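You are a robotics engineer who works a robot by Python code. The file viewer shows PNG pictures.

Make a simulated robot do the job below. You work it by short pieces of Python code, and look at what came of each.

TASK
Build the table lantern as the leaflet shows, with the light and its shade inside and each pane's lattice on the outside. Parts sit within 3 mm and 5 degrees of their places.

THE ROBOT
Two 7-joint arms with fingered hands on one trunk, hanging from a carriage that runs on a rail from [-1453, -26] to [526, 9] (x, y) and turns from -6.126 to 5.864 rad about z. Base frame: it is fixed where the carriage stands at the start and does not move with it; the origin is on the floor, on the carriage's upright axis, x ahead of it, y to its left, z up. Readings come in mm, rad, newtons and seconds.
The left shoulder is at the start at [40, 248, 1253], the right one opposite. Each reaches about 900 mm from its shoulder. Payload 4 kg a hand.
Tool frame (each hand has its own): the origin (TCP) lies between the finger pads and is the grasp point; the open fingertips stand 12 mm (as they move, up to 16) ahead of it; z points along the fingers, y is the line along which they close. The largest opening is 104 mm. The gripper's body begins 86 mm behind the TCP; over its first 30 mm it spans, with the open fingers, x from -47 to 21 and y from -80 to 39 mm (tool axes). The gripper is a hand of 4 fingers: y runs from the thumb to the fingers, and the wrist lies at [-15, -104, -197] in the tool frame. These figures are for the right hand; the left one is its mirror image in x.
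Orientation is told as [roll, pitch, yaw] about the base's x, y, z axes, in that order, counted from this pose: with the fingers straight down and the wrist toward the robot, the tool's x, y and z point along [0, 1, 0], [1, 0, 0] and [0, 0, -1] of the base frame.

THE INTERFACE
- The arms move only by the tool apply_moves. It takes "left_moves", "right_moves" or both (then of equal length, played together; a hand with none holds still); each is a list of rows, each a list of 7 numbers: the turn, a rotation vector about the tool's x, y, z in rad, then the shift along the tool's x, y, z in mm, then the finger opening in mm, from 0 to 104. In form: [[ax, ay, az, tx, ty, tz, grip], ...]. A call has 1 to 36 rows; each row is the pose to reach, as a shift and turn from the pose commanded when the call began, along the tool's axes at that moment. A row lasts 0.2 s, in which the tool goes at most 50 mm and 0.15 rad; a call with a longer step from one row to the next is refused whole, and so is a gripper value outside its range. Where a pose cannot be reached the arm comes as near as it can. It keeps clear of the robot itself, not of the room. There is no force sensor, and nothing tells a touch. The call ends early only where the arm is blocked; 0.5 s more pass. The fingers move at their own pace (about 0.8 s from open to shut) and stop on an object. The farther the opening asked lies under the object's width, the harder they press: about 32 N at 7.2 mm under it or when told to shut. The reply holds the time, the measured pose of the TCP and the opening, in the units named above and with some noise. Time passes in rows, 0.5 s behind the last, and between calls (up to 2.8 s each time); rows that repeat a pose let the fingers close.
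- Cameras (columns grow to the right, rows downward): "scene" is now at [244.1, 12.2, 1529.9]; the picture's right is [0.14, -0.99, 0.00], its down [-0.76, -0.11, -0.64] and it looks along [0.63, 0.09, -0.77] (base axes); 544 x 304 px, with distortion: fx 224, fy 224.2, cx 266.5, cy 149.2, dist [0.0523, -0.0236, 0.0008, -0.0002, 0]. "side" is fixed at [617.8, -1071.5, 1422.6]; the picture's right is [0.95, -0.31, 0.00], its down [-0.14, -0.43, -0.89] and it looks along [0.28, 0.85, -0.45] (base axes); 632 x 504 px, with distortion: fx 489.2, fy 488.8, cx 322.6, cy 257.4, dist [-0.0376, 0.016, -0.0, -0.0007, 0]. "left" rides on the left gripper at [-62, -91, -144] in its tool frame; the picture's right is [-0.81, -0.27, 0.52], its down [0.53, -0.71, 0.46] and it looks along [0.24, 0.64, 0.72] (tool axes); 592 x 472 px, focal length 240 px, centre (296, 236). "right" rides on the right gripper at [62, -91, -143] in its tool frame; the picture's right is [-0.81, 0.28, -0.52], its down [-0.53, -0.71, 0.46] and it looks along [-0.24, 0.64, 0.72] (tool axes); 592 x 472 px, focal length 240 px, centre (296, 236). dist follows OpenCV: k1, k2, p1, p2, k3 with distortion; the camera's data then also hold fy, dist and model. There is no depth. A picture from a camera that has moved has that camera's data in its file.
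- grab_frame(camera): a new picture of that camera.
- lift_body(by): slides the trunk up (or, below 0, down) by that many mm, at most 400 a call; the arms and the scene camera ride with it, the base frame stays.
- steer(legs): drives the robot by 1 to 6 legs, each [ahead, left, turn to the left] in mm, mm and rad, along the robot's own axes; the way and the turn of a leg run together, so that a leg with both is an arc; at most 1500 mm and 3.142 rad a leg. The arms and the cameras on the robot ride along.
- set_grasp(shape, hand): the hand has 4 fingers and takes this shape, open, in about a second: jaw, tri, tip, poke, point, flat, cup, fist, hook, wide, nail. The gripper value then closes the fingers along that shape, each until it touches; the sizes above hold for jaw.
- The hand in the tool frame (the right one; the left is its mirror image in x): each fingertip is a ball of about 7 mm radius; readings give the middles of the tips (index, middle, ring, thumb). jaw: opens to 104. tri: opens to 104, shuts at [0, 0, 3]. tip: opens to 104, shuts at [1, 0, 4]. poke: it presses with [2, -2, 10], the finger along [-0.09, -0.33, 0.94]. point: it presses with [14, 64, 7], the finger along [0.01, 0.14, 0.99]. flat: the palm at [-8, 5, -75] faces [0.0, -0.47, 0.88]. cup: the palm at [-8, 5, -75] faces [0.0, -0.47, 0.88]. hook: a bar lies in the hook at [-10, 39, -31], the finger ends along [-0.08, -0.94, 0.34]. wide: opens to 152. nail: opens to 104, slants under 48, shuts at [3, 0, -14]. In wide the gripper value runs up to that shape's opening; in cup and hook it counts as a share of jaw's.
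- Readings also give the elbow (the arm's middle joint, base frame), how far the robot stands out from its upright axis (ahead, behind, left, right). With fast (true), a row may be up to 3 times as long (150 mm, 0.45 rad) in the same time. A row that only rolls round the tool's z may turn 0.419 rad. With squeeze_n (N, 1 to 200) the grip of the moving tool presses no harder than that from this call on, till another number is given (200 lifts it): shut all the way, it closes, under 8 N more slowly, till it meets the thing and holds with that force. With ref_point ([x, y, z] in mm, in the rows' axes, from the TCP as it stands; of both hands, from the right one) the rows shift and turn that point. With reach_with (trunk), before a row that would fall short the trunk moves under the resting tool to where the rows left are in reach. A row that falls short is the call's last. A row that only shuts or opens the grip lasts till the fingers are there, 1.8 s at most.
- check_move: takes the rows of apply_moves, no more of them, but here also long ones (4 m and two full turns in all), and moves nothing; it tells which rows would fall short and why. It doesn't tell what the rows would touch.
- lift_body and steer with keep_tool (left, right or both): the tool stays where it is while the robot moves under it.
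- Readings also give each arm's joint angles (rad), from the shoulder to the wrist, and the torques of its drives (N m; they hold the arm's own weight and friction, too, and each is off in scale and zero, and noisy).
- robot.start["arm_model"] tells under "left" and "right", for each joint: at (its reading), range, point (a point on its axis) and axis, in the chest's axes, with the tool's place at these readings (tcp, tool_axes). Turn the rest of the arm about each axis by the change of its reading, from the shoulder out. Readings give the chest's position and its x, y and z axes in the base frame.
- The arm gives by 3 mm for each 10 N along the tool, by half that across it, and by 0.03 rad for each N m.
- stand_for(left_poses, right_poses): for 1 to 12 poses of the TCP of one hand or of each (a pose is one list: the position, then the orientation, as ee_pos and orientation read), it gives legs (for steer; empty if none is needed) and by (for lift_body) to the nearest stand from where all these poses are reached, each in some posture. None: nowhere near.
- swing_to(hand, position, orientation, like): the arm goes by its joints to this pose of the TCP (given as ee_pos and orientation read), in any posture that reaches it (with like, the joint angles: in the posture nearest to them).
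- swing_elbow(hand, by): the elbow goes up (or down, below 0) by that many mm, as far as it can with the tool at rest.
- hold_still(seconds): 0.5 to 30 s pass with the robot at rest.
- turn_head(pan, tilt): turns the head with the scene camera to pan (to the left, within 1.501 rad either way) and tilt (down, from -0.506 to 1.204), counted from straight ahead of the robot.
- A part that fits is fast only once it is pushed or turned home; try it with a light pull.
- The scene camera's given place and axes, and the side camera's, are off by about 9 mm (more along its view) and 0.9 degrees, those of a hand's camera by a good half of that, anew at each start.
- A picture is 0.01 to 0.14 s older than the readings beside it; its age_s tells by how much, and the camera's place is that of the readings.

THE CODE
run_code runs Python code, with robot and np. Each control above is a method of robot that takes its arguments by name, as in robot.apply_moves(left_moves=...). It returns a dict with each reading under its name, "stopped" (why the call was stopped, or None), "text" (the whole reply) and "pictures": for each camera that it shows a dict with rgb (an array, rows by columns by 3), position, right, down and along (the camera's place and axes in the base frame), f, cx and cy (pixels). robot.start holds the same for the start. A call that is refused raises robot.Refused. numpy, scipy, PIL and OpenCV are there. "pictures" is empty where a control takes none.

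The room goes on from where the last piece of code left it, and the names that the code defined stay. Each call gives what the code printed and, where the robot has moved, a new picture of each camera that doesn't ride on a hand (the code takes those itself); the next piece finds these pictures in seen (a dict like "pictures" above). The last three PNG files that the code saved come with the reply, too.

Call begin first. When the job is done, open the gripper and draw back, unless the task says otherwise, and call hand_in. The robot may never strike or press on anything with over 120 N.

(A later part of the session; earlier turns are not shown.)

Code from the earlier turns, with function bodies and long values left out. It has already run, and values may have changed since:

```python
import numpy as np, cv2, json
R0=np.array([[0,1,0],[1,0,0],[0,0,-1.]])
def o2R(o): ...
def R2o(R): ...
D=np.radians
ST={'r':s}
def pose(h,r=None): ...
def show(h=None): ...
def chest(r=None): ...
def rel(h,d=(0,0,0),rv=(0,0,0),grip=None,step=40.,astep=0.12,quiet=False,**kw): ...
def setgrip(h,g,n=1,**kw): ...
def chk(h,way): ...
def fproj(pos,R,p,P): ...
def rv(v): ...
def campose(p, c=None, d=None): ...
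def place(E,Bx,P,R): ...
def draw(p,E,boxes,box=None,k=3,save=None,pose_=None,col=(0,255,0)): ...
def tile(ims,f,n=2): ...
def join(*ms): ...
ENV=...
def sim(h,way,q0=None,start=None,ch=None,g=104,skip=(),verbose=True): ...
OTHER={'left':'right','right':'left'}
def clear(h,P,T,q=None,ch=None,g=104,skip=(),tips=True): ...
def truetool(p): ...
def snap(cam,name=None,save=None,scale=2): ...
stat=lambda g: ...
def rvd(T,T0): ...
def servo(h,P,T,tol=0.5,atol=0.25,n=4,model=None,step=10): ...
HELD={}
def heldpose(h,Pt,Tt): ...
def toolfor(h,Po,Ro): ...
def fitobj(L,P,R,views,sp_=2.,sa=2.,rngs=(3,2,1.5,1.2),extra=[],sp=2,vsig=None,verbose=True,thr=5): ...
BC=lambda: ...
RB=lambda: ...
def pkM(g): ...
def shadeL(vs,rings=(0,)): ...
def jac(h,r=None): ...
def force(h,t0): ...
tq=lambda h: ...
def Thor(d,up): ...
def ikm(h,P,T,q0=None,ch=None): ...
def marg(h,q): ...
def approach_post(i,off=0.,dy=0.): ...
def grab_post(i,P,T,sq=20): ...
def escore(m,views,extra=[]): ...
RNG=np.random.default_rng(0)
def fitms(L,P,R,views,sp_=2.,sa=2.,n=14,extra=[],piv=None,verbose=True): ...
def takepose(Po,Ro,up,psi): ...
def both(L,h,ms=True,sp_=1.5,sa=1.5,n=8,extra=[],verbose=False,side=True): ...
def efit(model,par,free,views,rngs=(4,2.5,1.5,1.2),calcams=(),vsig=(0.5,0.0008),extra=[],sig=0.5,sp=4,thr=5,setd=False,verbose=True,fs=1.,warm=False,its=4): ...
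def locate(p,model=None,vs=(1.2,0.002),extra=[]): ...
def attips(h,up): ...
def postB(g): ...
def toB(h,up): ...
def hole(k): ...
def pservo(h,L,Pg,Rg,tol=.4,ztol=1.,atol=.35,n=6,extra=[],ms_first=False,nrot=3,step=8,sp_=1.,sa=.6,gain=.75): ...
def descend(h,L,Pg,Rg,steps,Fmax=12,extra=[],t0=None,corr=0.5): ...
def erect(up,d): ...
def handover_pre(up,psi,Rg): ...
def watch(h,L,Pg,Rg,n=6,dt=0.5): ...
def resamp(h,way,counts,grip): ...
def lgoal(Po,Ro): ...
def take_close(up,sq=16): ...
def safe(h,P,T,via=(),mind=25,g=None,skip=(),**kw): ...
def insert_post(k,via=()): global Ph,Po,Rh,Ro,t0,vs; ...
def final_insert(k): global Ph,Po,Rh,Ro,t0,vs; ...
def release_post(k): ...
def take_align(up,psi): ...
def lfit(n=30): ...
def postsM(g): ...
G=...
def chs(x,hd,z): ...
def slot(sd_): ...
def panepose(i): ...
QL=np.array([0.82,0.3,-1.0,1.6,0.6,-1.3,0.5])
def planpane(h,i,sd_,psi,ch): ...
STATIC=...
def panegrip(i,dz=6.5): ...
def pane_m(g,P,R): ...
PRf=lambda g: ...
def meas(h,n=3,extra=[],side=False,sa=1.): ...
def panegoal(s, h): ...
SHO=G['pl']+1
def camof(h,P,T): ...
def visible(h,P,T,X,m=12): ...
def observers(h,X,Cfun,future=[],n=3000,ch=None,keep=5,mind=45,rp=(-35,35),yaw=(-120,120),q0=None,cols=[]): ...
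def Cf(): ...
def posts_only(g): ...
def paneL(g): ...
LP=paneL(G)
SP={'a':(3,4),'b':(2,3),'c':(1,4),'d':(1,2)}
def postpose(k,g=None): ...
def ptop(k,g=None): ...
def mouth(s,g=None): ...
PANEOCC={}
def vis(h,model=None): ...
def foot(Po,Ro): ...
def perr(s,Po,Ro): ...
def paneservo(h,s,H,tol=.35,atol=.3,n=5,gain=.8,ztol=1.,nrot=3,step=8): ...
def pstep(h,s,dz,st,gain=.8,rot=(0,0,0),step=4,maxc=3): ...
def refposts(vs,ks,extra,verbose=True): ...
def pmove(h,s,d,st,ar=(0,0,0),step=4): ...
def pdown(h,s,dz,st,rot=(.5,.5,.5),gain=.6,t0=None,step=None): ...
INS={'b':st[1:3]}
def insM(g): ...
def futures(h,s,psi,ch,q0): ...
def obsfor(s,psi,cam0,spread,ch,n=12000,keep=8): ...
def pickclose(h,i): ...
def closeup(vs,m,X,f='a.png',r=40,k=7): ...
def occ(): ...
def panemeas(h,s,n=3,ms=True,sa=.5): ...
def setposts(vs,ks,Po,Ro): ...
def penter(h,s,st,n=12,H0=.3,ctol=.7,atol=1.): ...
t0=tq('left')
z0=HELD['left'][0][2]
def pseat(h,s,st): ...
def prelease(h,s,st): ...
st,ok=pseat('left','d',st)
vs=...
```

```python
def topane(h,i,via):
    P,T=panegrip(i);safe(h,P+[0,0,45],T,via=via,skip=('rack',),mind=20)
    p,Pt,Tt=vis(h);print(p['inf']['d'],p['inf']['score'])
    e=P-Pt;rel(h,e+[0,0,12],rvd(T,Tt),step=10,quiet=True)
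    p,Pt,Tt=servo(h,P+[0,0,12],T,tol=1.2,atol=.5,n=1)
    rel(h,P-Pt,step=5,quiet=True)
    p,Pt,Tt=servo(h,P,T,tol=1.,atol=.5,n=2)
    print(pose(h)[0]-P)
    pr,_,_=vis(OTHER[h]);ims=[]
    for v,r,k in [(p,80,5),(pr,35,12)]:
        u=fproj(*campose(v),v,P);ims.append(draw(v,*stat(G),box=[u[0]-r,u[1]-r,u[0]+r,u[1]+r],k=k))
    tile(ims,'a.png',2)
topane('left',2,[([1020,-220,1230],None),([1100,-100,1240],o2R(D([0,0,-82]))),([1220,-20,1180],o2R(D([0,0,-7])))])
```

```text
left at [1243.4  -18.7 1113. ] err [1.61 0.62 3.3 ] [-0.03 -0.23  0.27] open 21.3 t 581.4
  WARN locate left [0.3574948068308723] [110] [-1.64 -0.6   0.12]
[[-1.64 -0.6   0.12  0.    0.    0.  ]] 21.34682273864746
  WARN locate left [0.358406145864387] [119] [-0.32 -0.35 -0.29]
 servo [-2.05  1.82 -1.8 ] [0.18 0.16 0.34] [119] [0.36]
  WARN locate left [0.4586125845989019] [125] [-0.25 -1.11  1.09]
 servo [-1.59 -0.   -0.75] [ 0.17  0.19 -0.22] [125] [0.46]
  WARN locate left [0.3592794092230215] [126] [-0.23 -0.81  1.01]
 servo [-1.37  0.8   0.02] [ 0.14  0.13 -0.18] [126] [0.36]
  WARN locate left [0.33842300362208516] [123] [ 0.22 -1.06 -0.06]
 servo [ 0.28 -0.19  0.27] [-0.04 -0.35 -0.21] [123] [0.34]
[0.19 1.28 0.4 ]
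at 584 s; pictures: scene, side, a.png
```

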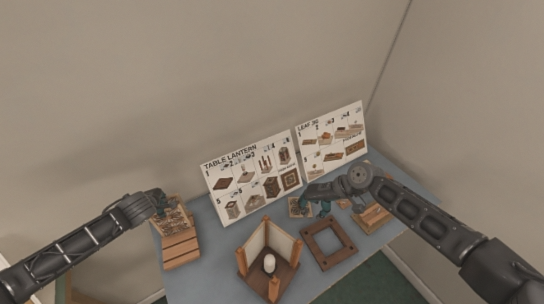

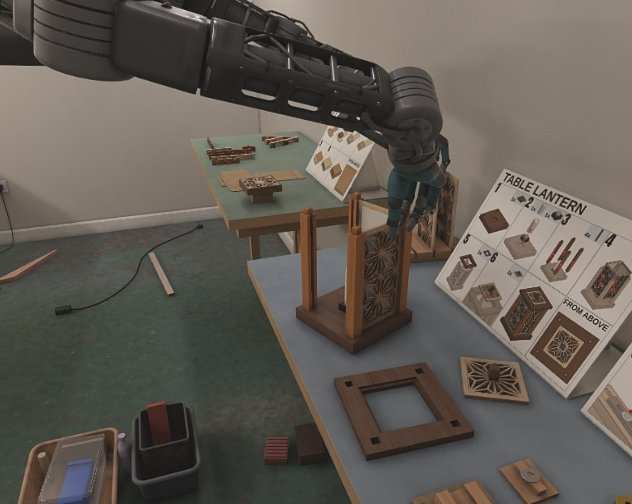

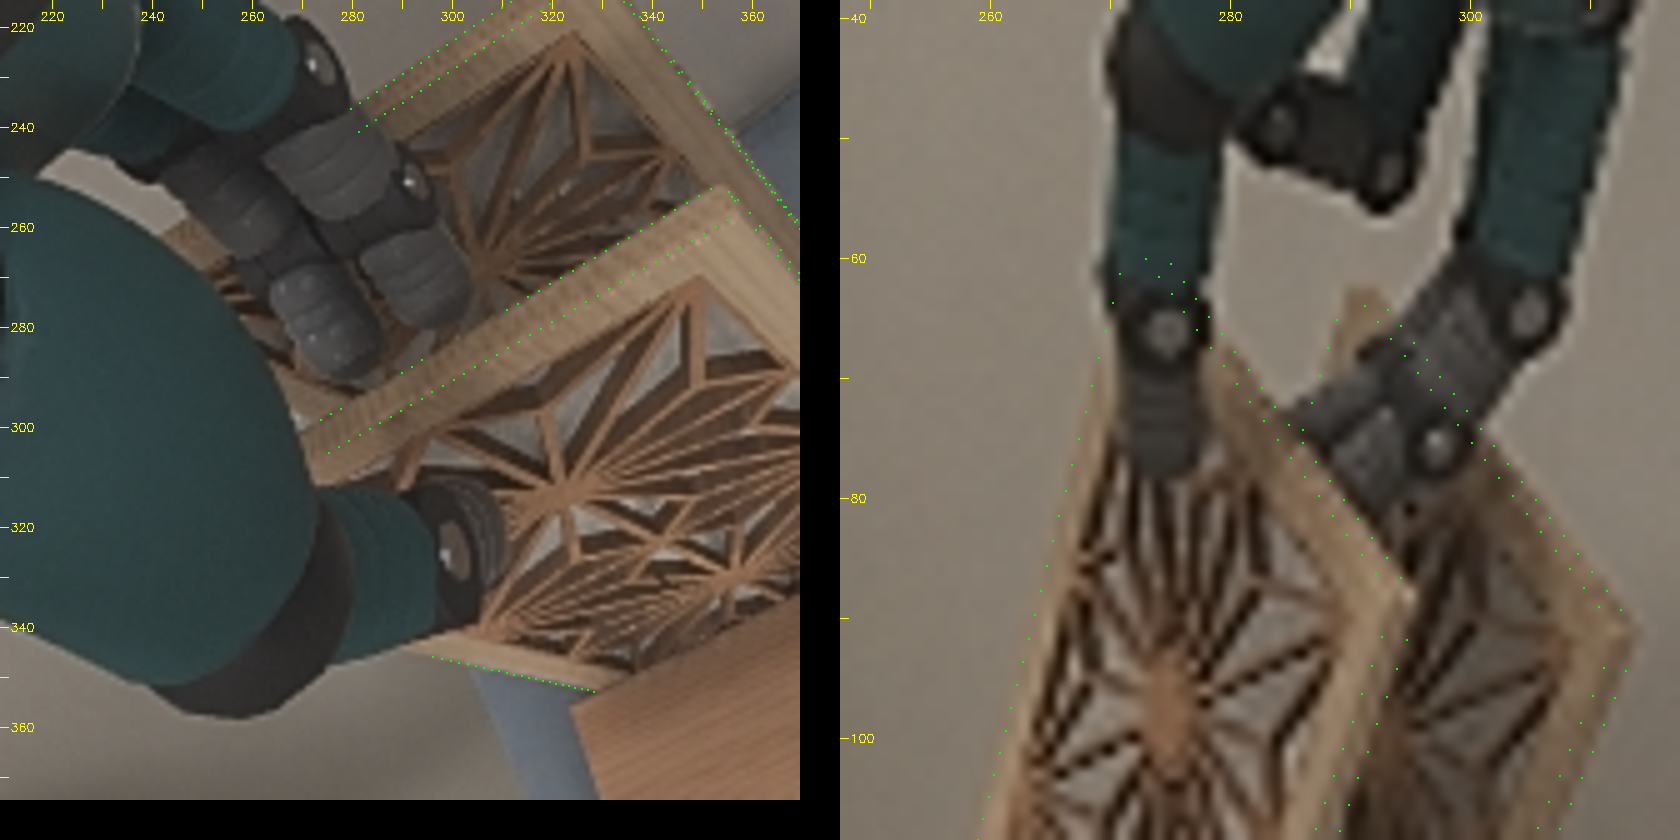

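```python
pickclose('left',2)
Pc,Tc=pose('left')
HELD['left']=(np.array([.5,-.5,-3.2]),rv(D([1.5,0,0]))@R0.T)
pl=snap('left');pr,_,_=vis('right')
Po,Ro=heldpose('left',*truetool(pl))
closeup([pl,pr],place(*LP,Po,Ro),Po-[0,0,70],'a.png',r=100,k=4)
Pg,Rg=panegoal('c',SHO+50);P,T=toolfor('left',Pg,Rg);print(P,np.degrees(R2o(T)))
way=[([1210,-12,1200],Tc),([1130,-30,1355],Tc),([1040,-110,1355],o2R(D([0,0,-45])))]
sim('left',way+[(P,T)],g=10,skip=('rack',));chk('left',way+[(P,T)])
sim('left',way+[(P,T),(P-[0,0,257],T)],g=10,skip=('rack','post1','post4','paned'))
```

```text
left open 14.2 tips [[-7.3, 13.5, 2.9], [9.5, 11.7, 2.8], [25.4, -7.2, -56.0], [-0.7, -9.9, 2.7]]
left open 8.1 tips [[-7.9, 9.2, 2.8], [9.1, 9.5, 2.9], [25.4, -6.8, -61.7], [0.3, -7.8, 2.8]]
[ 1.58 -0.47 -2.17]
[-0.67  0.32 -0.01] [[-8.9, 9.8, 3.4], [9.1, 9.5, 2.9], [25.1, -3.9, -66.1], [-1.0, -8.7, 1.9]] 6.9
[ 919.25 -216.78 1348.77] [  0.    -1.5  -66.67]
sim left ikerr 0.0 (106.3, 'wall', 'hand6') q [ 1.42  0.79 -1.33  2.18  1.07 -1.29  0.85]
every row is in reach
left fingertips at the last pose, as now bent (base frame): [[911.0, -229.0, 1344.0], [927.0, -221.0, 1344.0], [936.0, -201.0, 1413.0], [911.0, -209.0, 1345.0]]
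sim left ikerr 0.0 (81.8, 'post2', 'hand6') q [ 1.01  0.73 -1.59  1.95  0.48 -0.91  0.96]
at 589 s; pictures: scene, side, a.png
```

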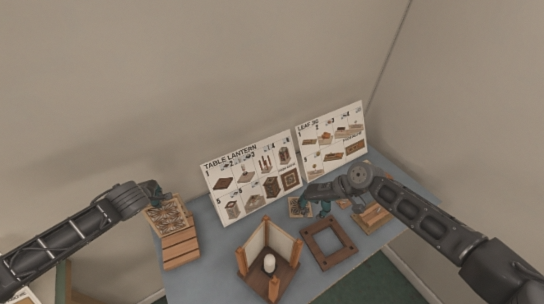

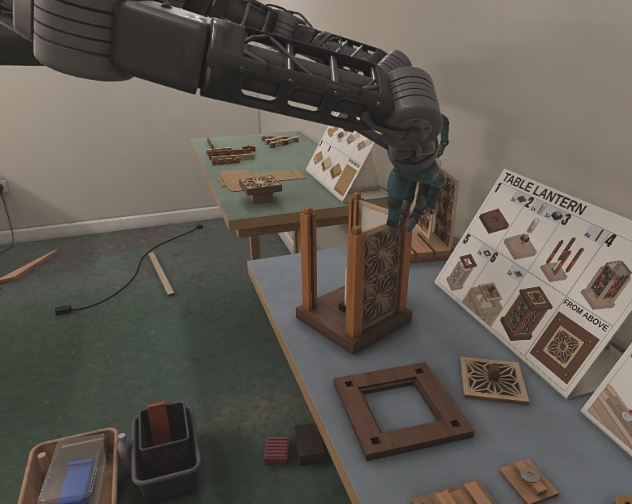

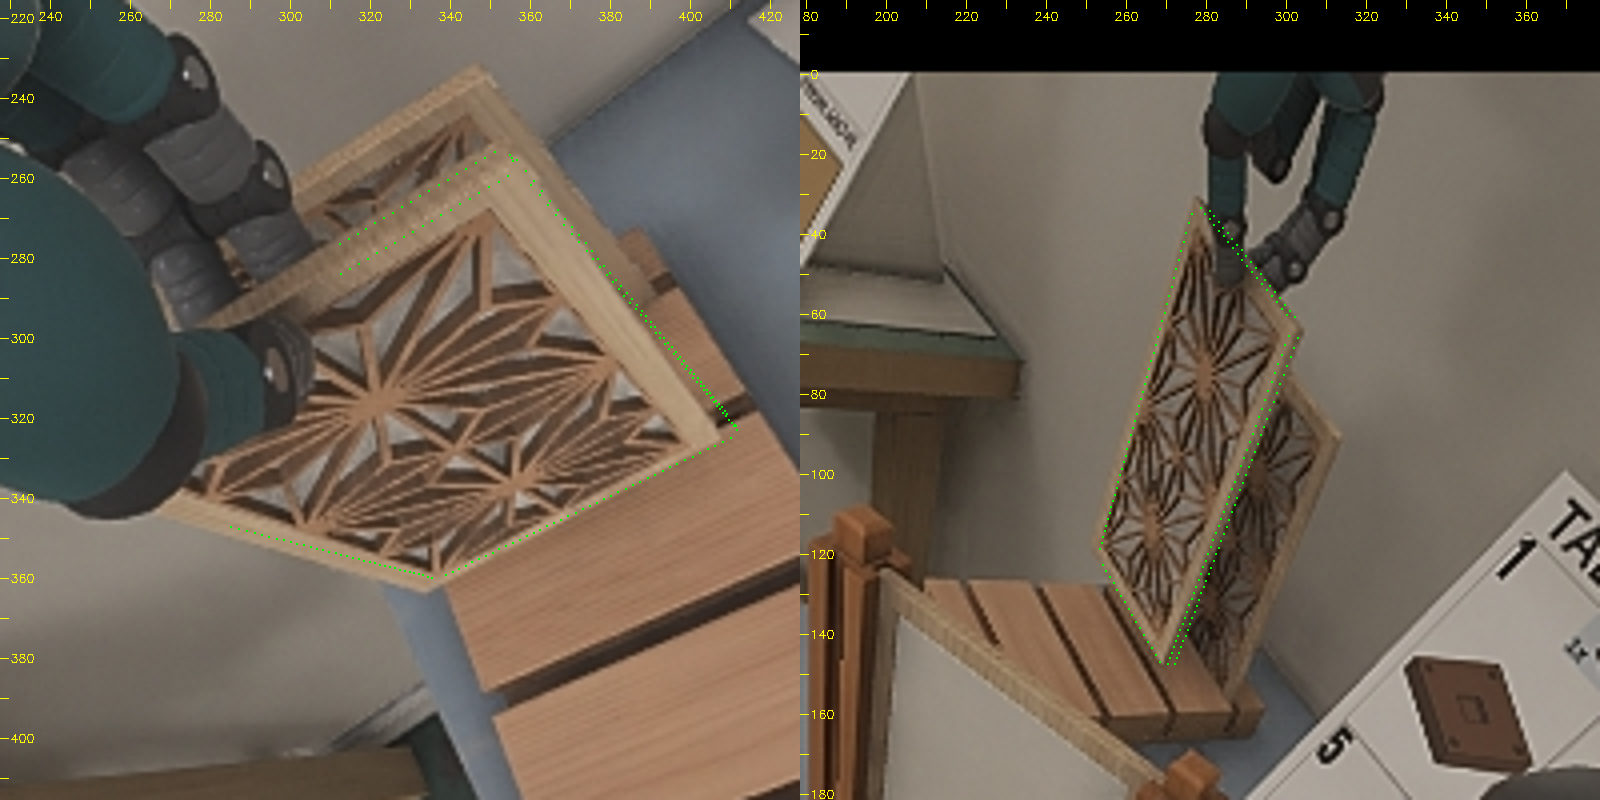

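```python
safe('left',P,T,via=way,g=10,skip=('rack',),step=20,astep=.07)
print(ST['r']['left_fingertips'],ST['r']['left_opening'])
PANEOCC['left']=LP
vs,Po,Ro,(Pt,Tt),_=both(LP,'left',sp_=.7,sa=1.5,n=14,extra=occ(),verbose=True,side=False)
print(HELD['left'][0],np.degrees(rvd(HELD['left'][1],R0.T)),perr('c',Po,Ro))
tile([draw(v,*join(place(*LP,Po,Ro),stat(G)),box=bx,k=3) for v,bx in zip(vs,[(200,190,500,470),(0,0,300,280)])],'a.png',2)
```

```text
left at [ 914.4 -215.5 1347.1] err [ 4.85 -1.28  1.67] [0.04 0.45 0.18] open 6.3 t 596.1
[[-7.8, 9.7, 2.8], [9.5, 8.7, 3.6], [25.1, -3.9, -66.1], [-0.6, -8.3, 1.8]] 6.3
scores [50.56 50.38 50.37 50.37 50.35 50.34 50.28 50.21 46.87 46.81 43.3  39.9  32.13 25.86] [23.96 26.6 ]
x=-0.07(0.19) y=-0.05(0.21) z=0.01(0.15) a=0.01(0.10) b=-0.01(0.07) c=-0.02(0.13)
n [144 163] med [0.22 0.18]
[-1.   -0.16 -4.29] [ 1.83 -0.71 -0.15] (array([-1.38, -7.78, 49.64]), array([-0.42,  0.09, -0.26]))
at 596 s; pictures: scene, side, a.png
```

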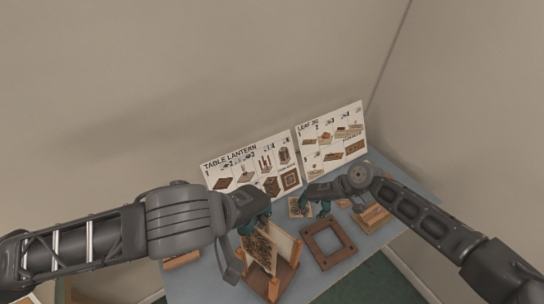

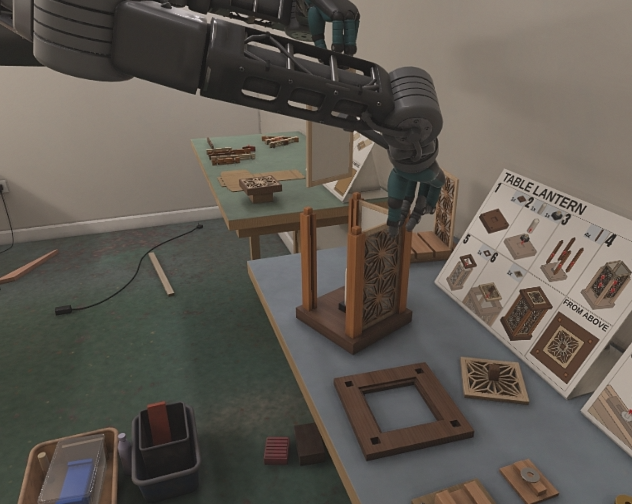

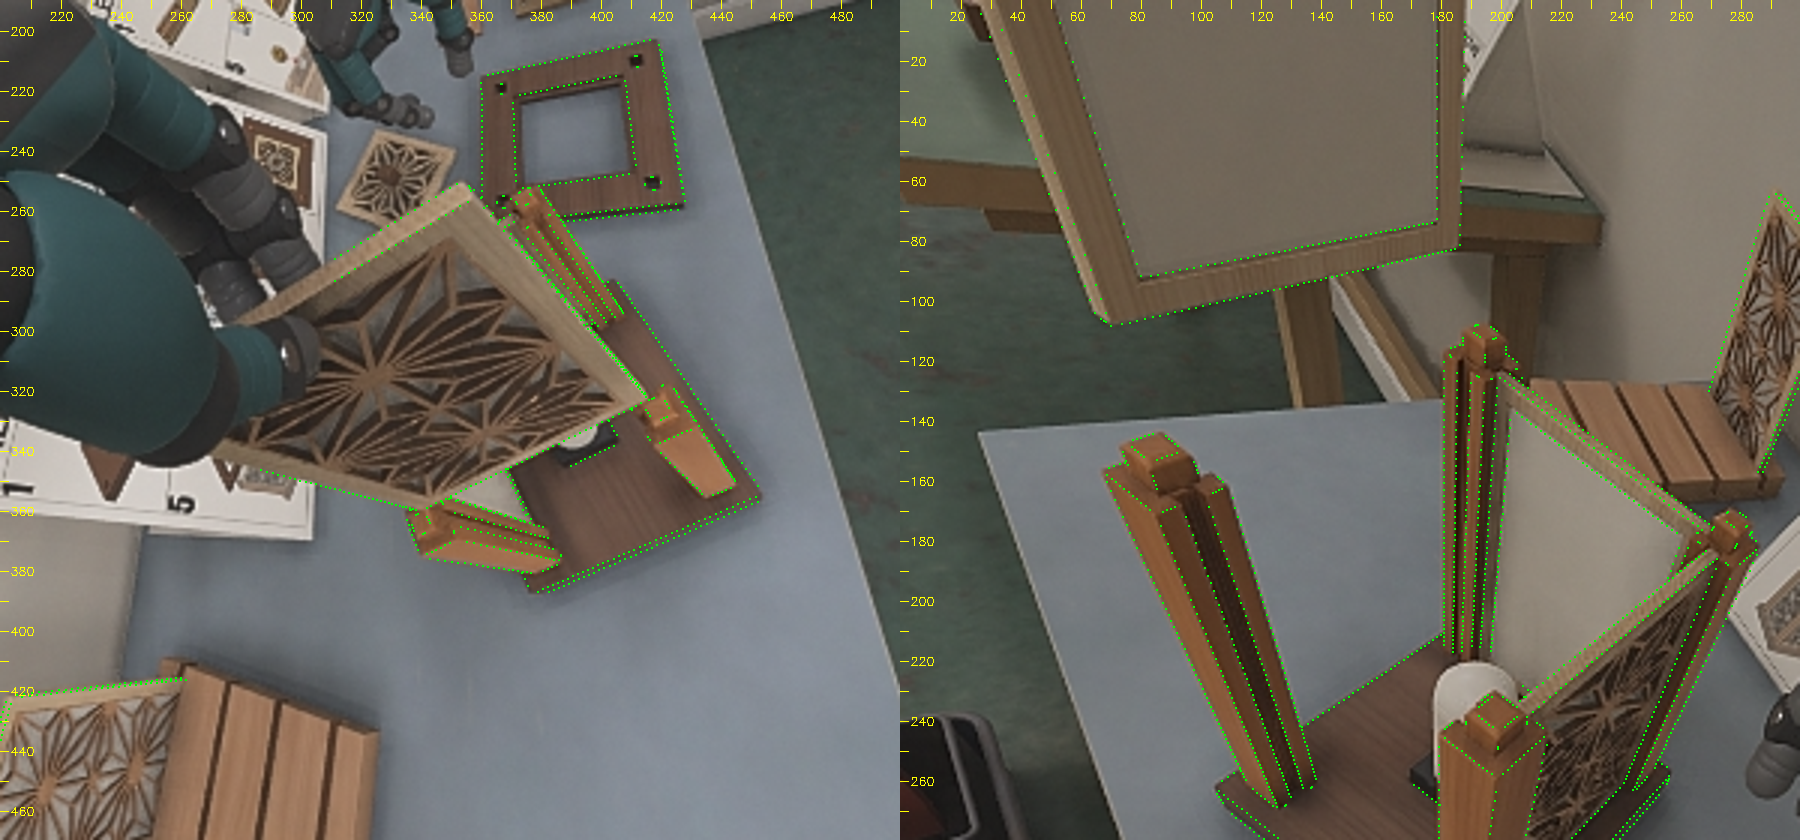

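```python
def papproach(h,s):
    st=panemeas(h,s);setposts(st[0],SP[s],*st[1:3]);st=panemeas(h,s)
    st=pstep(h,s,st[5][2]-20,st,rot=(.8,0,1),step=10,gain=1,maxc=12)
    for i in range(4):
        if abs(st[5][1])<1 and abs(st[5][0])<1.5 and st[5][2]<17: break
        st=pstep(h,s,st[5][2]-15.5,st,rot=(.5*(abs(st[6][0])>.4),0,.7),maxc=5)
    else: return st,False
    for dz in[6,4]:
        st=pstep(h,s,dz,st,gain=.6,step=3)
        if abs(st[5][1])>2.2: return st,False
    setposts(st[0],SP[s],*st[1:3]);return panemeas(h,s),True
st,ok=papproach('left','c')
if ok: st,ok=penter('left','c',st,n=10)
```

```text
foot [-1.36 -7.81 49.68] rot [-0.43  0.1  -0.25] | in hand [-0.99 -0.14 -4.24] [ 1.84 -0.72 -0.17]
post tops moved {1: array([0.06, 0.17]), 4: array([-0.24, -0.02])} [0.2145174765879473, 0.10724827704740154]
foot [-1.36 -7.92 49.71] rot [-0.46  0.09 -0.27] | in hand [-1.02 -0.18 -4.27] [ 1.83 -0.75 -0.16]
foot [-2.39 -1.27 20.71] rot [-0.62  0.63 -0.26] | in hand [-0.66 -0.44 -4.69] [ 2.02 -1.13 -0.14]
foot [-0.42  1.1  14.14] rot [-0.44  1.    0.29] | in hand [-0.69 -0.04 -4.03] [ 2.4  -0.96 -0.18]
  WARN locate left [0.23044422819886085] [346] [ 0.56  0.96 -1.1 ]
foot [ 0.99  0.98 15.2 ] rot [0.15 0.64 0.07] | in hand [ 0.44  0.25 -3.99] [ 2.17 -0.9   0.07]
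foot [-0.97  1.    9.37] rot [0.25 0.71 0.2 ] | in hand [-0.31 -0.2  -4.37] [ 2.21 -0.99 -0.11]
foot [-0.43 -0.33  6.12] rot [0.02 0.56 0.66] | in hand [-0.38 -0.42 -4.44] [ 2.08 -1.22 -0.55]
post tops moved {1: array([-0.13, -0.2 ]), 4: array([-0.12, -0.07])} [0.18169209193004793, 0.11102576794366437]
foot [-0.51 -0.25  6.15] rot [0.04 0.54 0.71] | in hand [-0.43 -0.47 -4.52] [ 2.06 -1.21 -0.55]
 dz 3.0 F -0.0 foot [-0.1   0.31  3.5 ] rot [-0.04  0.67  0.03] | in hand [-0.27 -0.45 -4.43] [ 2.2  -1.34 -0.59]
 dz 1.8 F -0.5 foot [0.32 0.25 1.88] rot [ 0.    0.51 -0.08] | in hand [-0.21 -0.46 -4.35] [ 2.05 -1.27 -0.58]
 dz 0.6 F 0.0 foot [-0.09  0.1   1.17] rot [ 0.05  0.51 -0.12] | in hand [-0.11 -0.42 -4.34] [ 2.05 -1.24 -0.54]
 dz 2.5 F -0.3 foot [-0.33 -0.57 -0.8 ] rot [ 0.    0.43 -0.17] | in hand [-0.26 -0.68 -4.62] [ 1.94 -1.26 -0.49]
IN
at 603 s; pictures: scene, side
```

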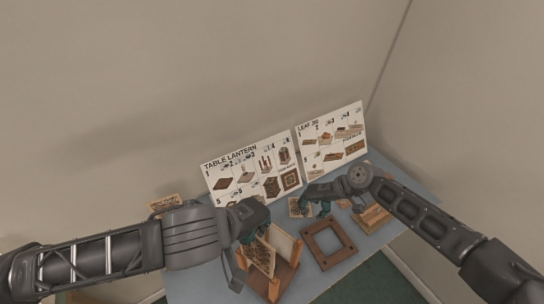

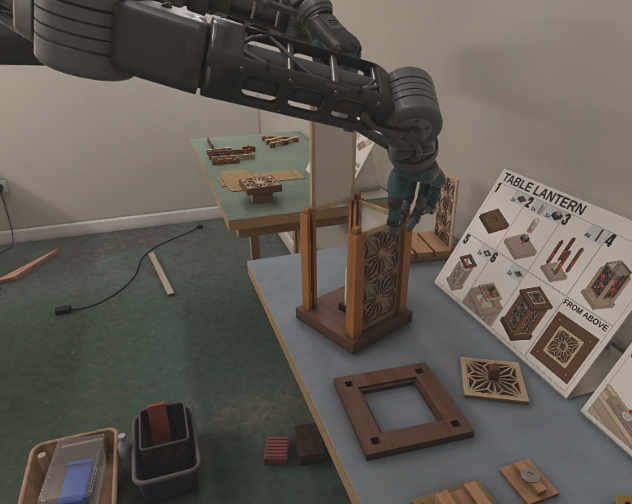

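```python
def pslide(h,s,st):
    t0=tq(h);z0=HELD[h][0][2]
    for dz in[3,5,8,12,15,20,22,25,25,25,20,13]:
        st,F=pdown(h,s,dz,st,t0=t0)
        if F[2]>4 or HELD[h][0][2]<z0-2 or np.abs(st[5][:2]).max()>2.8: print('STOP');return st,False
    return st,True
st,ok=pslide('left','c',st)
if ok: st,ok=pseat('left','c',st)
if ok: 
    vs=prelease('left','c',st)
    tile([draw(v,*stat(G),box=b,k=3) for v,b in zip(vs[:2],[(50,40,360,350),(200,170,500,470)])],'a.png',2)
```

```text
mouth err was [-0.32 -0.57] foot [-0.62 -0.38 -5.05] rot [-0.13  0.36 -0.19] | in hand [-0.35 -0.65 -4.6 ] [ 1.99 -1.27 -0.43]
    F [ 0.8 -0.8 -1.2]
mouth err was [-0.59 -0.36] foot [ -0.26  -0.61 -10.3 ] rot [-0.16  0.52 -0.1 ] | in hand [ 0.12 -0.29 -4.04] [ 2.37 -1.03 -0.52]
    F [ 0.3 -0.3 -0.4]
mouth err was [-0.17 -0.59] foot [ -0.28  -0.54 -16.88] rot [-0.19  0.49 -0.22] | in hand [-0.1  -0.49 -4.4 ] [ 2.76 -1.39 -0.42]
    F [0.3 0.2 0.2]
mouth err was [-0.13 -0.48]   WARN locate right [0.24066899500084038] [727] [-0.57 -0.98 -0.21]
foot [  0.09   0.03 -29.64] rot [ 0.14 -0.18  2.62] | in hand [-0.74 -1.04 -4.85] [ 2.11 -1.01 -3.27]
    F [ 1.  -1.1 -0.9]
mouth err was [-0.01 -0.05] foot [  0.02  -0.06 -44.39] rot [ 0.22 -0.16  1.62] | in hand [-0.54 -1.1  -4.73] [ 2.02 -0.95 -2.63]
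    F [ 1.  -0.9 -0.6]
mouth err was [-0.11 -0.23] foot [  0.23   0.05 -65.  ] rot [-0.03  0.07  0.07] | in hand [-0.36 -0.67 -4.16] [ 2.26 -1.13 -1.71]
    F [ 0.9 -1.4 -1.1]
mouth err was [0.32 0.09]   WARN locate left [0.22482939011791256] [411] [ 0.48  0.33 -0.51]
foot [ -0.11  -0.93 -88.69] rot [-0.48  0.18 -0.86] | in hand [ 0.13 -0.24 -3.42] [ 2.34 -1.62 -0.81]
    F [ 1.6 -2.6 -2.8]
mouth err was [ 0.17 -0.19]   WARN locate left [0.22528818051599958] [430] [ 0.64  0.12 -0.3 ]
foot [  -0.4    -0.94 -113.27] rot [-0.08  0.31 -0.87] | in hand [-0.11  0.31 -2.56] [ 2.45 -1.19 -0.73]
    F [ 1.2 -1.1 -1.3]
mouth err was [ 0.22 -0.79] foot [  -0.55   -0.83 -138.27] rot [-0.42  0.36 -0.73] | in hand [-0.19  0.13 -2.95] [ 2.92 -1.83 -0.38]
    F [ 1.6 -1.4 -1.6]
mouth err was [0.34 0.17] foot [  -0.2    -0.99 -163.22] rot [-0.2   0.06 -0.52] | in hand [-0.39  0.09 -2.77] [ 2.64 -1.6  -0.1 ]
    F [ 2.4 -3.4 -3.7]
mouth err was [-0.03 -0.42] foot [  -0.37   -0.34 -183.56] rot [ 0.06 -0.11 -0.47] | in hand [-0.86  0.17 -3.01] [ 2.77 -1.67  0.35]
    F [ 2.6 -3.4 -3.8]
mouth err was [-0.72 -0.53] foot [  -0.33    0.02 -195.71] rot [ 0.08  0.07 -0.54] | in hand [-1.01  0.36 -2.63] [ 2.77 -1.49  0.21]
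    F [ 2.4 -3.4 -3.8]
mouth err was [-0.08 -0.26] foot [  -0.34    0.13 -200.76] rot [ 0.17  0.11 -0.38] | in hand [-1.22  0.38 -2.64] [ 2.8  -1.4   0.05]
    F [0.  0.2 0.3]
mouth err was [ 0.03 -0.48] foot [  -0.23    0.13 -205.03] rot [ 0.24  0.11 -0.32] | in hand [-1.33  0.45 -2.58] [ 2.81 -1.37 -0.01]
    F [ 0.2 -0.5 -0.3]
mouth err was [ 0.17 -0.74] foot [  -0.41   -0.49 -207.19] rot [ 0.07  0.1  -0.38] | in hand [-1.41  0.36 -2.78] [ 2.86 -1.52  0.04]
    F [-0.1 -1.5  1.1]
mouth err was [-0.05 -0.75] foot [  -0.3    -0.57 -207.33] rot [-0.09  0.09 -0.42] | in hand [-1.35  0.57 -3.12] [ 2.89 -1.64  0.04]
    F [-1.3 -0.7  5.8]
left open 12.2 tips [[-9.6, 12.7, 3.8], [8.7, 13.8, 3.7], [24.3, -6.9, -59.4], [-0.6, -12.8, 3.0]]
left open 22.4 tips [[-8.7, 18.2, 3.8], [9.3, 17.5, 4.2], [24.4, -7.3, -55.4], [0.0, -18.2, 3.0]]
left at [ 920.5 -214.  1160.3] err [ 0.7 -0.7 -1.4] [-0.04  0.11 -0.01] open 22.7 t 624.5
x=-0.81(0.26) y=-0.11(0.15) z=-0.17(0.12) a=0.04(0.09) b=-0.16(0.13) c=0.31(0.16)
n [205 119] med [0.14 0.1 ]
(array([  -0.42,   -0.77, -207.5 ]), array([ 0.08,  0.06, -0.11]))
post tops moved {1: array([-0.22, -0.22]), 2: array([-0.84, -0.21]), 3: array([-0.34,  0.23]), 4: array([ 0.04, -0.16])} [0.12592117040810957, 0.12432290631014364]
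at 624 s; pictures: scene, side, a.png
```

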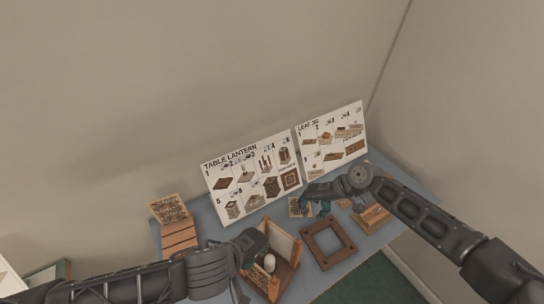

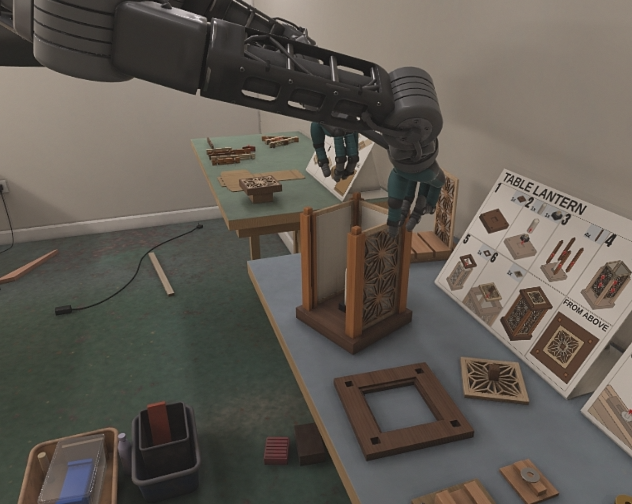

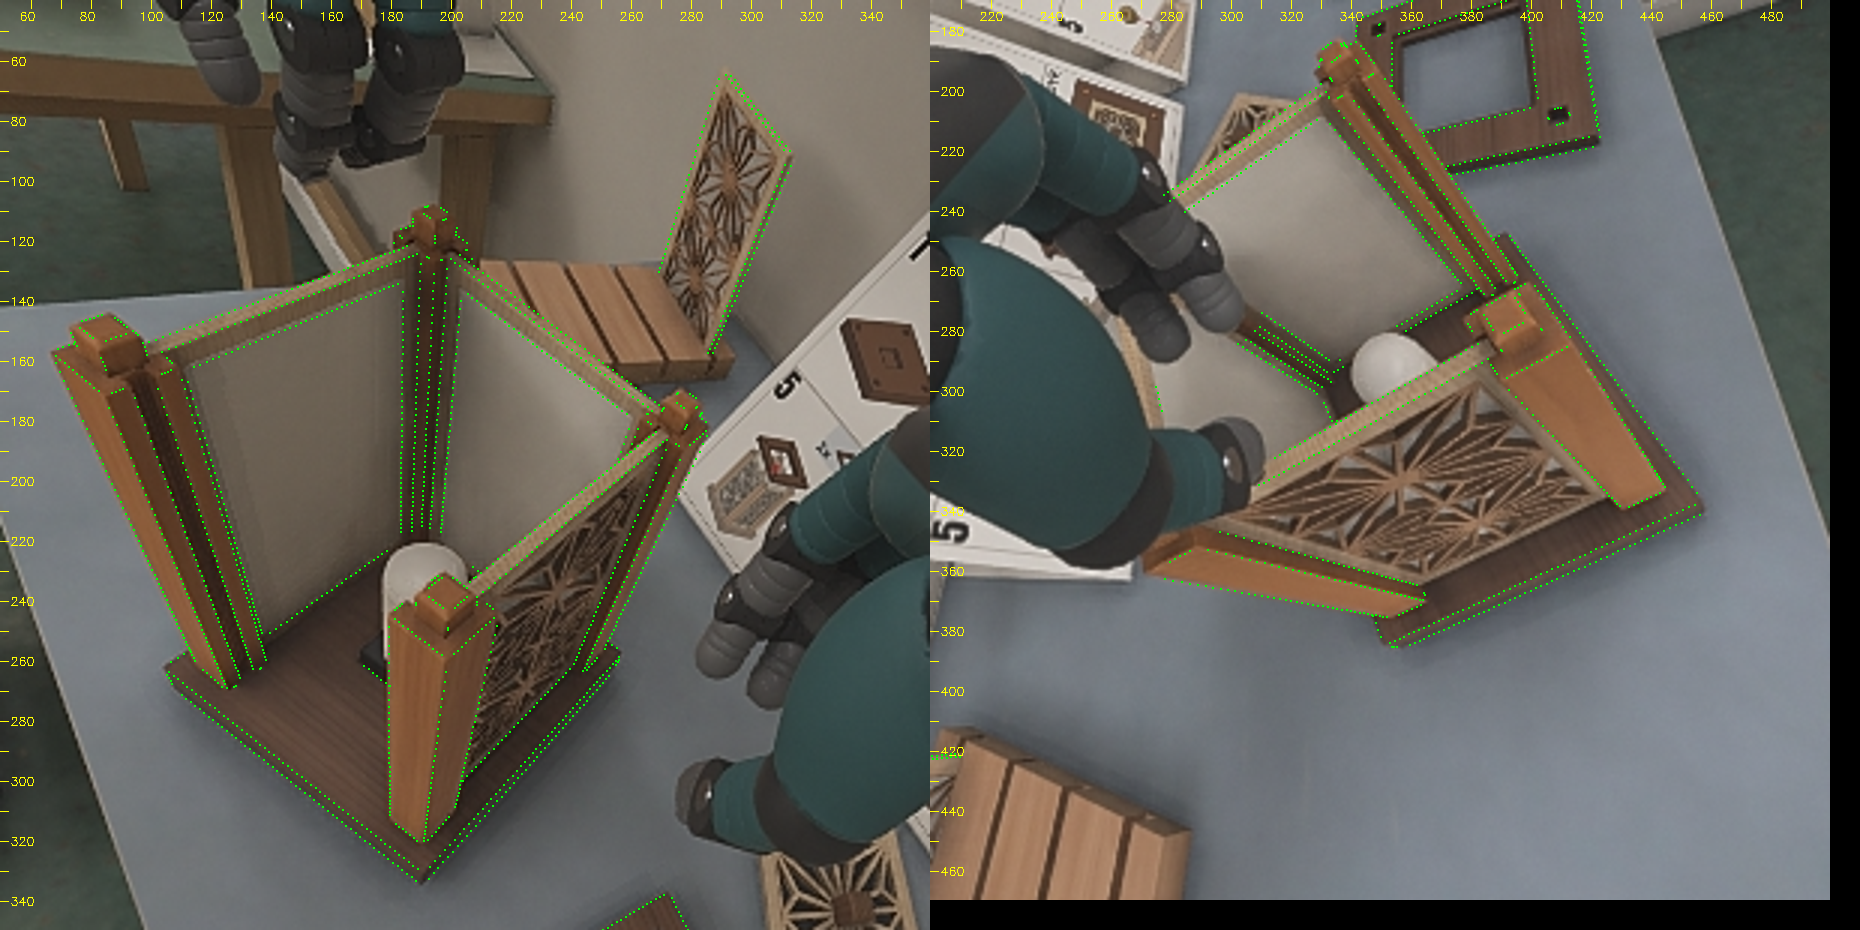

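```python
ch=chest()
def obsfor(s,psi,cam0,spread,ch,n=12000,keep=8,yaw=(-120,120),mind=50):
    M,Rm,_=mouth(s);X=[M+Rm[:,1]*y+[0,0,z] for y in(-78,0,78) for z in(-60,0,60)]
    col=[(M+[0,0,130],Rm,np.array([15,60,130.]))]
    return observers('right',X,lambda:np.array(cam0)+RNG.uniform(-1,1,3)*spread,futures('left',s,psi,ch,QL),n=n,keep=keep,rp=(-45,45),mind=mind,ch=ch,q0=None,cols=col,yaw=yaw)
oa2=obsfor('a',23,[1070,-450,1270],[70,70,60],ch,yaw=(60,170))
oa=obsfor('a',23,[800,-560,1240],[70,70,60],ch,mind=70)
```

```text
1110 candidates
0 P [ 834. -558. 1081.] o [-1. -4. 63.] cam [ 730. -620. 1217.] (147.0, 'post3', 'hand6') 102 (0.69, 5)
1 P [ 860. -556. 1138.] o [ 6.  1. 54.] cam [ 769. -602. 1288.] (160.1, 'post3', 'hand4') 103 (0.7, 6)
2 P [ 851. -569. 1141.] o [ 2. -5. 53.] cam [ 743. -618. 1279.] (176.4, 'post3', 'hand0') 110 (0.68, 5)
3 P [ 922. -499. 1132.] o [ 1. -8. 47.] cam [ 803. -537. 1263.] (103.3, 'post3', 'hand0') 92 (0.71, 5)
4 P [ 858. -548. 1123.] o [ 3.  6. 74.] cam [ 784. -605. 1278.] (132.8, 'post3', 'hand6') 75 (0.61, 6)
5 P [ 909. -537. 1145.] o [ 4. -5. 62.] cam [ 814. -605. 1284.] (139.2, 'post3', 'hand0') 94 (0.33, 4)
6 P [ 925. -482. 1111.] o [ 4. -7. 58.] cam [ 823. -547. 1247.] (83.7, 'post3', 'hand0') 89 (0.64, 4)
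7 P [ 860. -558. 1159.] o [-5. -6. 54.] cam [ 738. -600. 1287.] (168.4, 'post3', 'hand0') 96 (0.7, 5)
613 candidates
at 624 s; pictures: none, as the robot has not moved
```

```python
safe('right',oa[6][0]+[0,-5,10],oa[6][1],mind=40)
topane('left',3,[([930,-200,1230],None),([1100,-80,1240],o2R(D([0,0,-35]))),([1260,-22,1180],o2R(D([0,0,-7])))])
show()
```

```text
right at [ 926.5 -488.6 1119.5] err [-1.57  1.1   1.85] [ 0.12 -0.11 -0.19] open 23.2 t 626.3
left at [1289.8  -22.1 1118.7] err [ 4.57 -1.69 -2.4 ] [-0.26 -0.23 -0.34] open 22.7 t 629.8
  WARN locate left [0.3201881331891656] [60] [-0.34 -1.28  0.46]
[[-0.34 -1.28  0.46 -0.    0.   -0.  ]] 22.67634391784668
  WARN locate left [0.37063501592482995] [72] [-0.61  0.52  0.6 ]
 servo [-2.25 -0.67  1.51] [0.14 0.27 0.07] [72] [0.37]
  WARN locate left [0.40748708421418023] [73] [-0.8   0.42  0.69]
 servo [-0.3  -0.02 -1.35] [0.14 0.33 0.14] [73] [0.41]
  WARN locate left [0.34828288164150567] [69] [0.15 0.28 1.25]
 servo [-0.76  0.12 -0.02] [0.17 0.28 0.12] [69] [0.35]
[ 0.43 -1.01 -1.3 ]
  WARN locate right [0.2315458508066946] [762] [ 0.76 -0.37 -1.07]
left [1294.8, -24.8, 1070.0] [-0.17 -1.15 -6.93] open 22.7 q [0.897, 0.819, -1.166, 1.182, 0.592, -0.899, 1.094] elb [966.6, 253.2, 1367.4]
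right [926.4, -488.6, 1119.4] [ 3.72 -6.53 58.67] open 23.2 q [1.201, 0.394, -1.422, 0.639, 2.154, -1.3, -1.588] elb [580.8, -464.7, 1400.1]
t 633.0 robot [504.6, 10.5, -0.606] chest [504.9, 8.9, 1509.2]
at 633 s; pictures: scene, side, a.png
```

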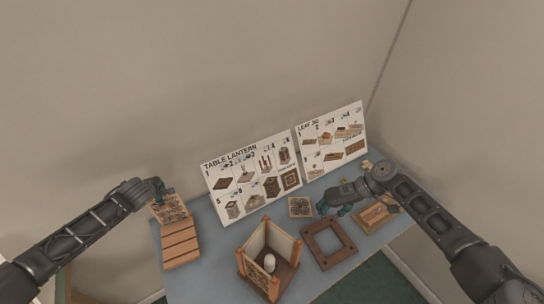

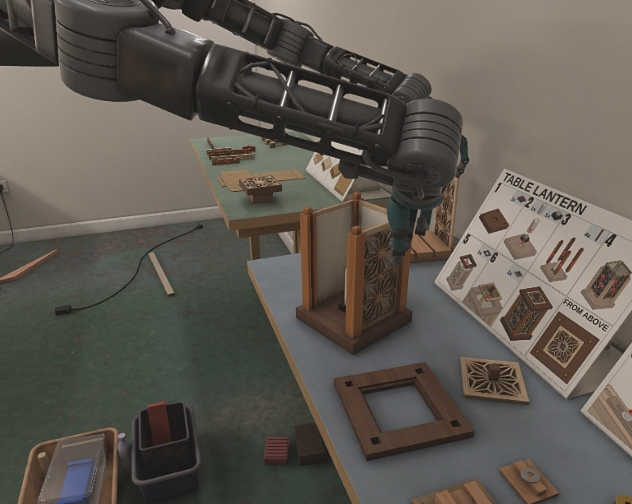

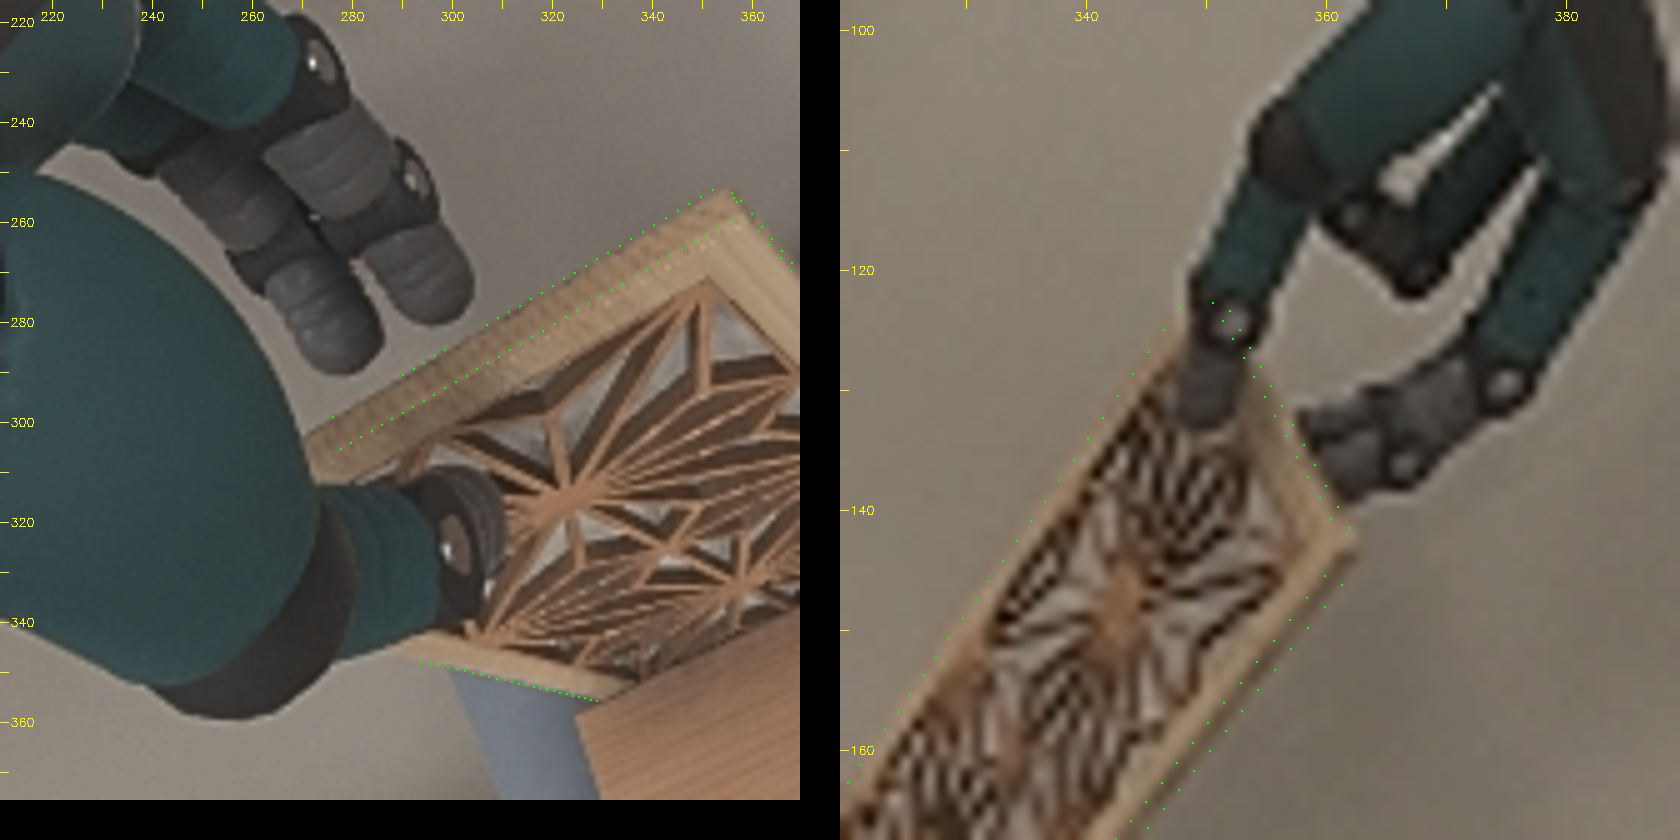

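```python
rel('left',[0,0,-.7],quiet=True)
pickclose('left',3)
ok_=[]
for f_ in STATIC:
    try: f_(G);ok_.append(f_)
    except Exception as e: print('drop',f_,e)
STATIC[:]=ok_
Pc,Tc=pose('left')
HELD['left']=(np.array([.5,-.5,-3.2]),rv(D([1.5,0,0]))@R0.T)
pl=snap('left');pr,_,_=vis('right')
Po,Ro=heldpose('left',*truetool(pl))
closeup([pl,pr],place(*LP,Po,Ro),Po-[0,0,70],'a.png',r=100,k=4)
Pg,Rg=panegoal('a',SHO+50);P,T=toolfor('left',Pg,Rg);print(P,np.degrees(R2o(T)))
way=[([1250,-18,1200],Tc),([1130,-40,1355],Tc),([1020,-160,1355],o2R(D([0,0,8])))]
sim('left',way+[(P,T)],g=10,skip=('rack',));chk('left',way+[(P,T)])
sim('left',way+[(P,T),(P-[0,0,257],T)],g=10,skip=('rack','post3','post4','panec','paneb'))
chk('left',way+[(P,T),(P-[0,0,257],T)]);
```

```text
left open 11.3 tips [[-9.3, 12.6, 4.0], [8.8, 12.3, 3.9], [24.1, -6.8, -54.6], [0.4, -13.7, 3.4]]
left open 2.8 tips [[-8.9, 8.3, 3.7], [8.3, 8.3, 4.0], [24.8, -7.1, -58.7], [-0.1, -8.6, 2.3]]
[ 1.01 -0.55 -1.3 ]
[ 1.3 -0.5 -2. ] [[-8.9, 8.3, 3.7], [8.3, 8.3, 4.0], [24.9, -4.9, -63.8], [0.1, -9.0, 3.0]] 2.8
  WARN locate right [0.2379040482225449] [712] [ 0.65 -0.39 -1.15]
[ 886.78 -300.41 1348.77] [ 0.   -1.5  23.33]
sim left ikerr 0.0 (61.4, 'wall', 'hand6') q [ 2.16 -0.1  -2.07  1.53  1.79 -1.62  2.42]
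every row is in reach
left fingertips at the last pose, as now bent (base frame): [[897.0, -305.0, 1346.0], [890.0, -290.0, 1346.0], [869.0, -280.0, 1415.0], [877.0, -304.0, 1347.0]]
sim left ikerr 0.0 (61.4, 'wall', 'hand6') q [ 1.43 -0.11 -2.05  1.31  1.16 -1.64  2.56]
every row is in reach
left fingertips at the last pose, as now bent (base frame): [[897.0, -306.0, 1089.0], [890.0, -290.0, 1089.0], [870.0, -280.0, 1158.0], [878.0, -304.0, 1090.0]]
at 638 s; pictures: scene, side, a.png
```

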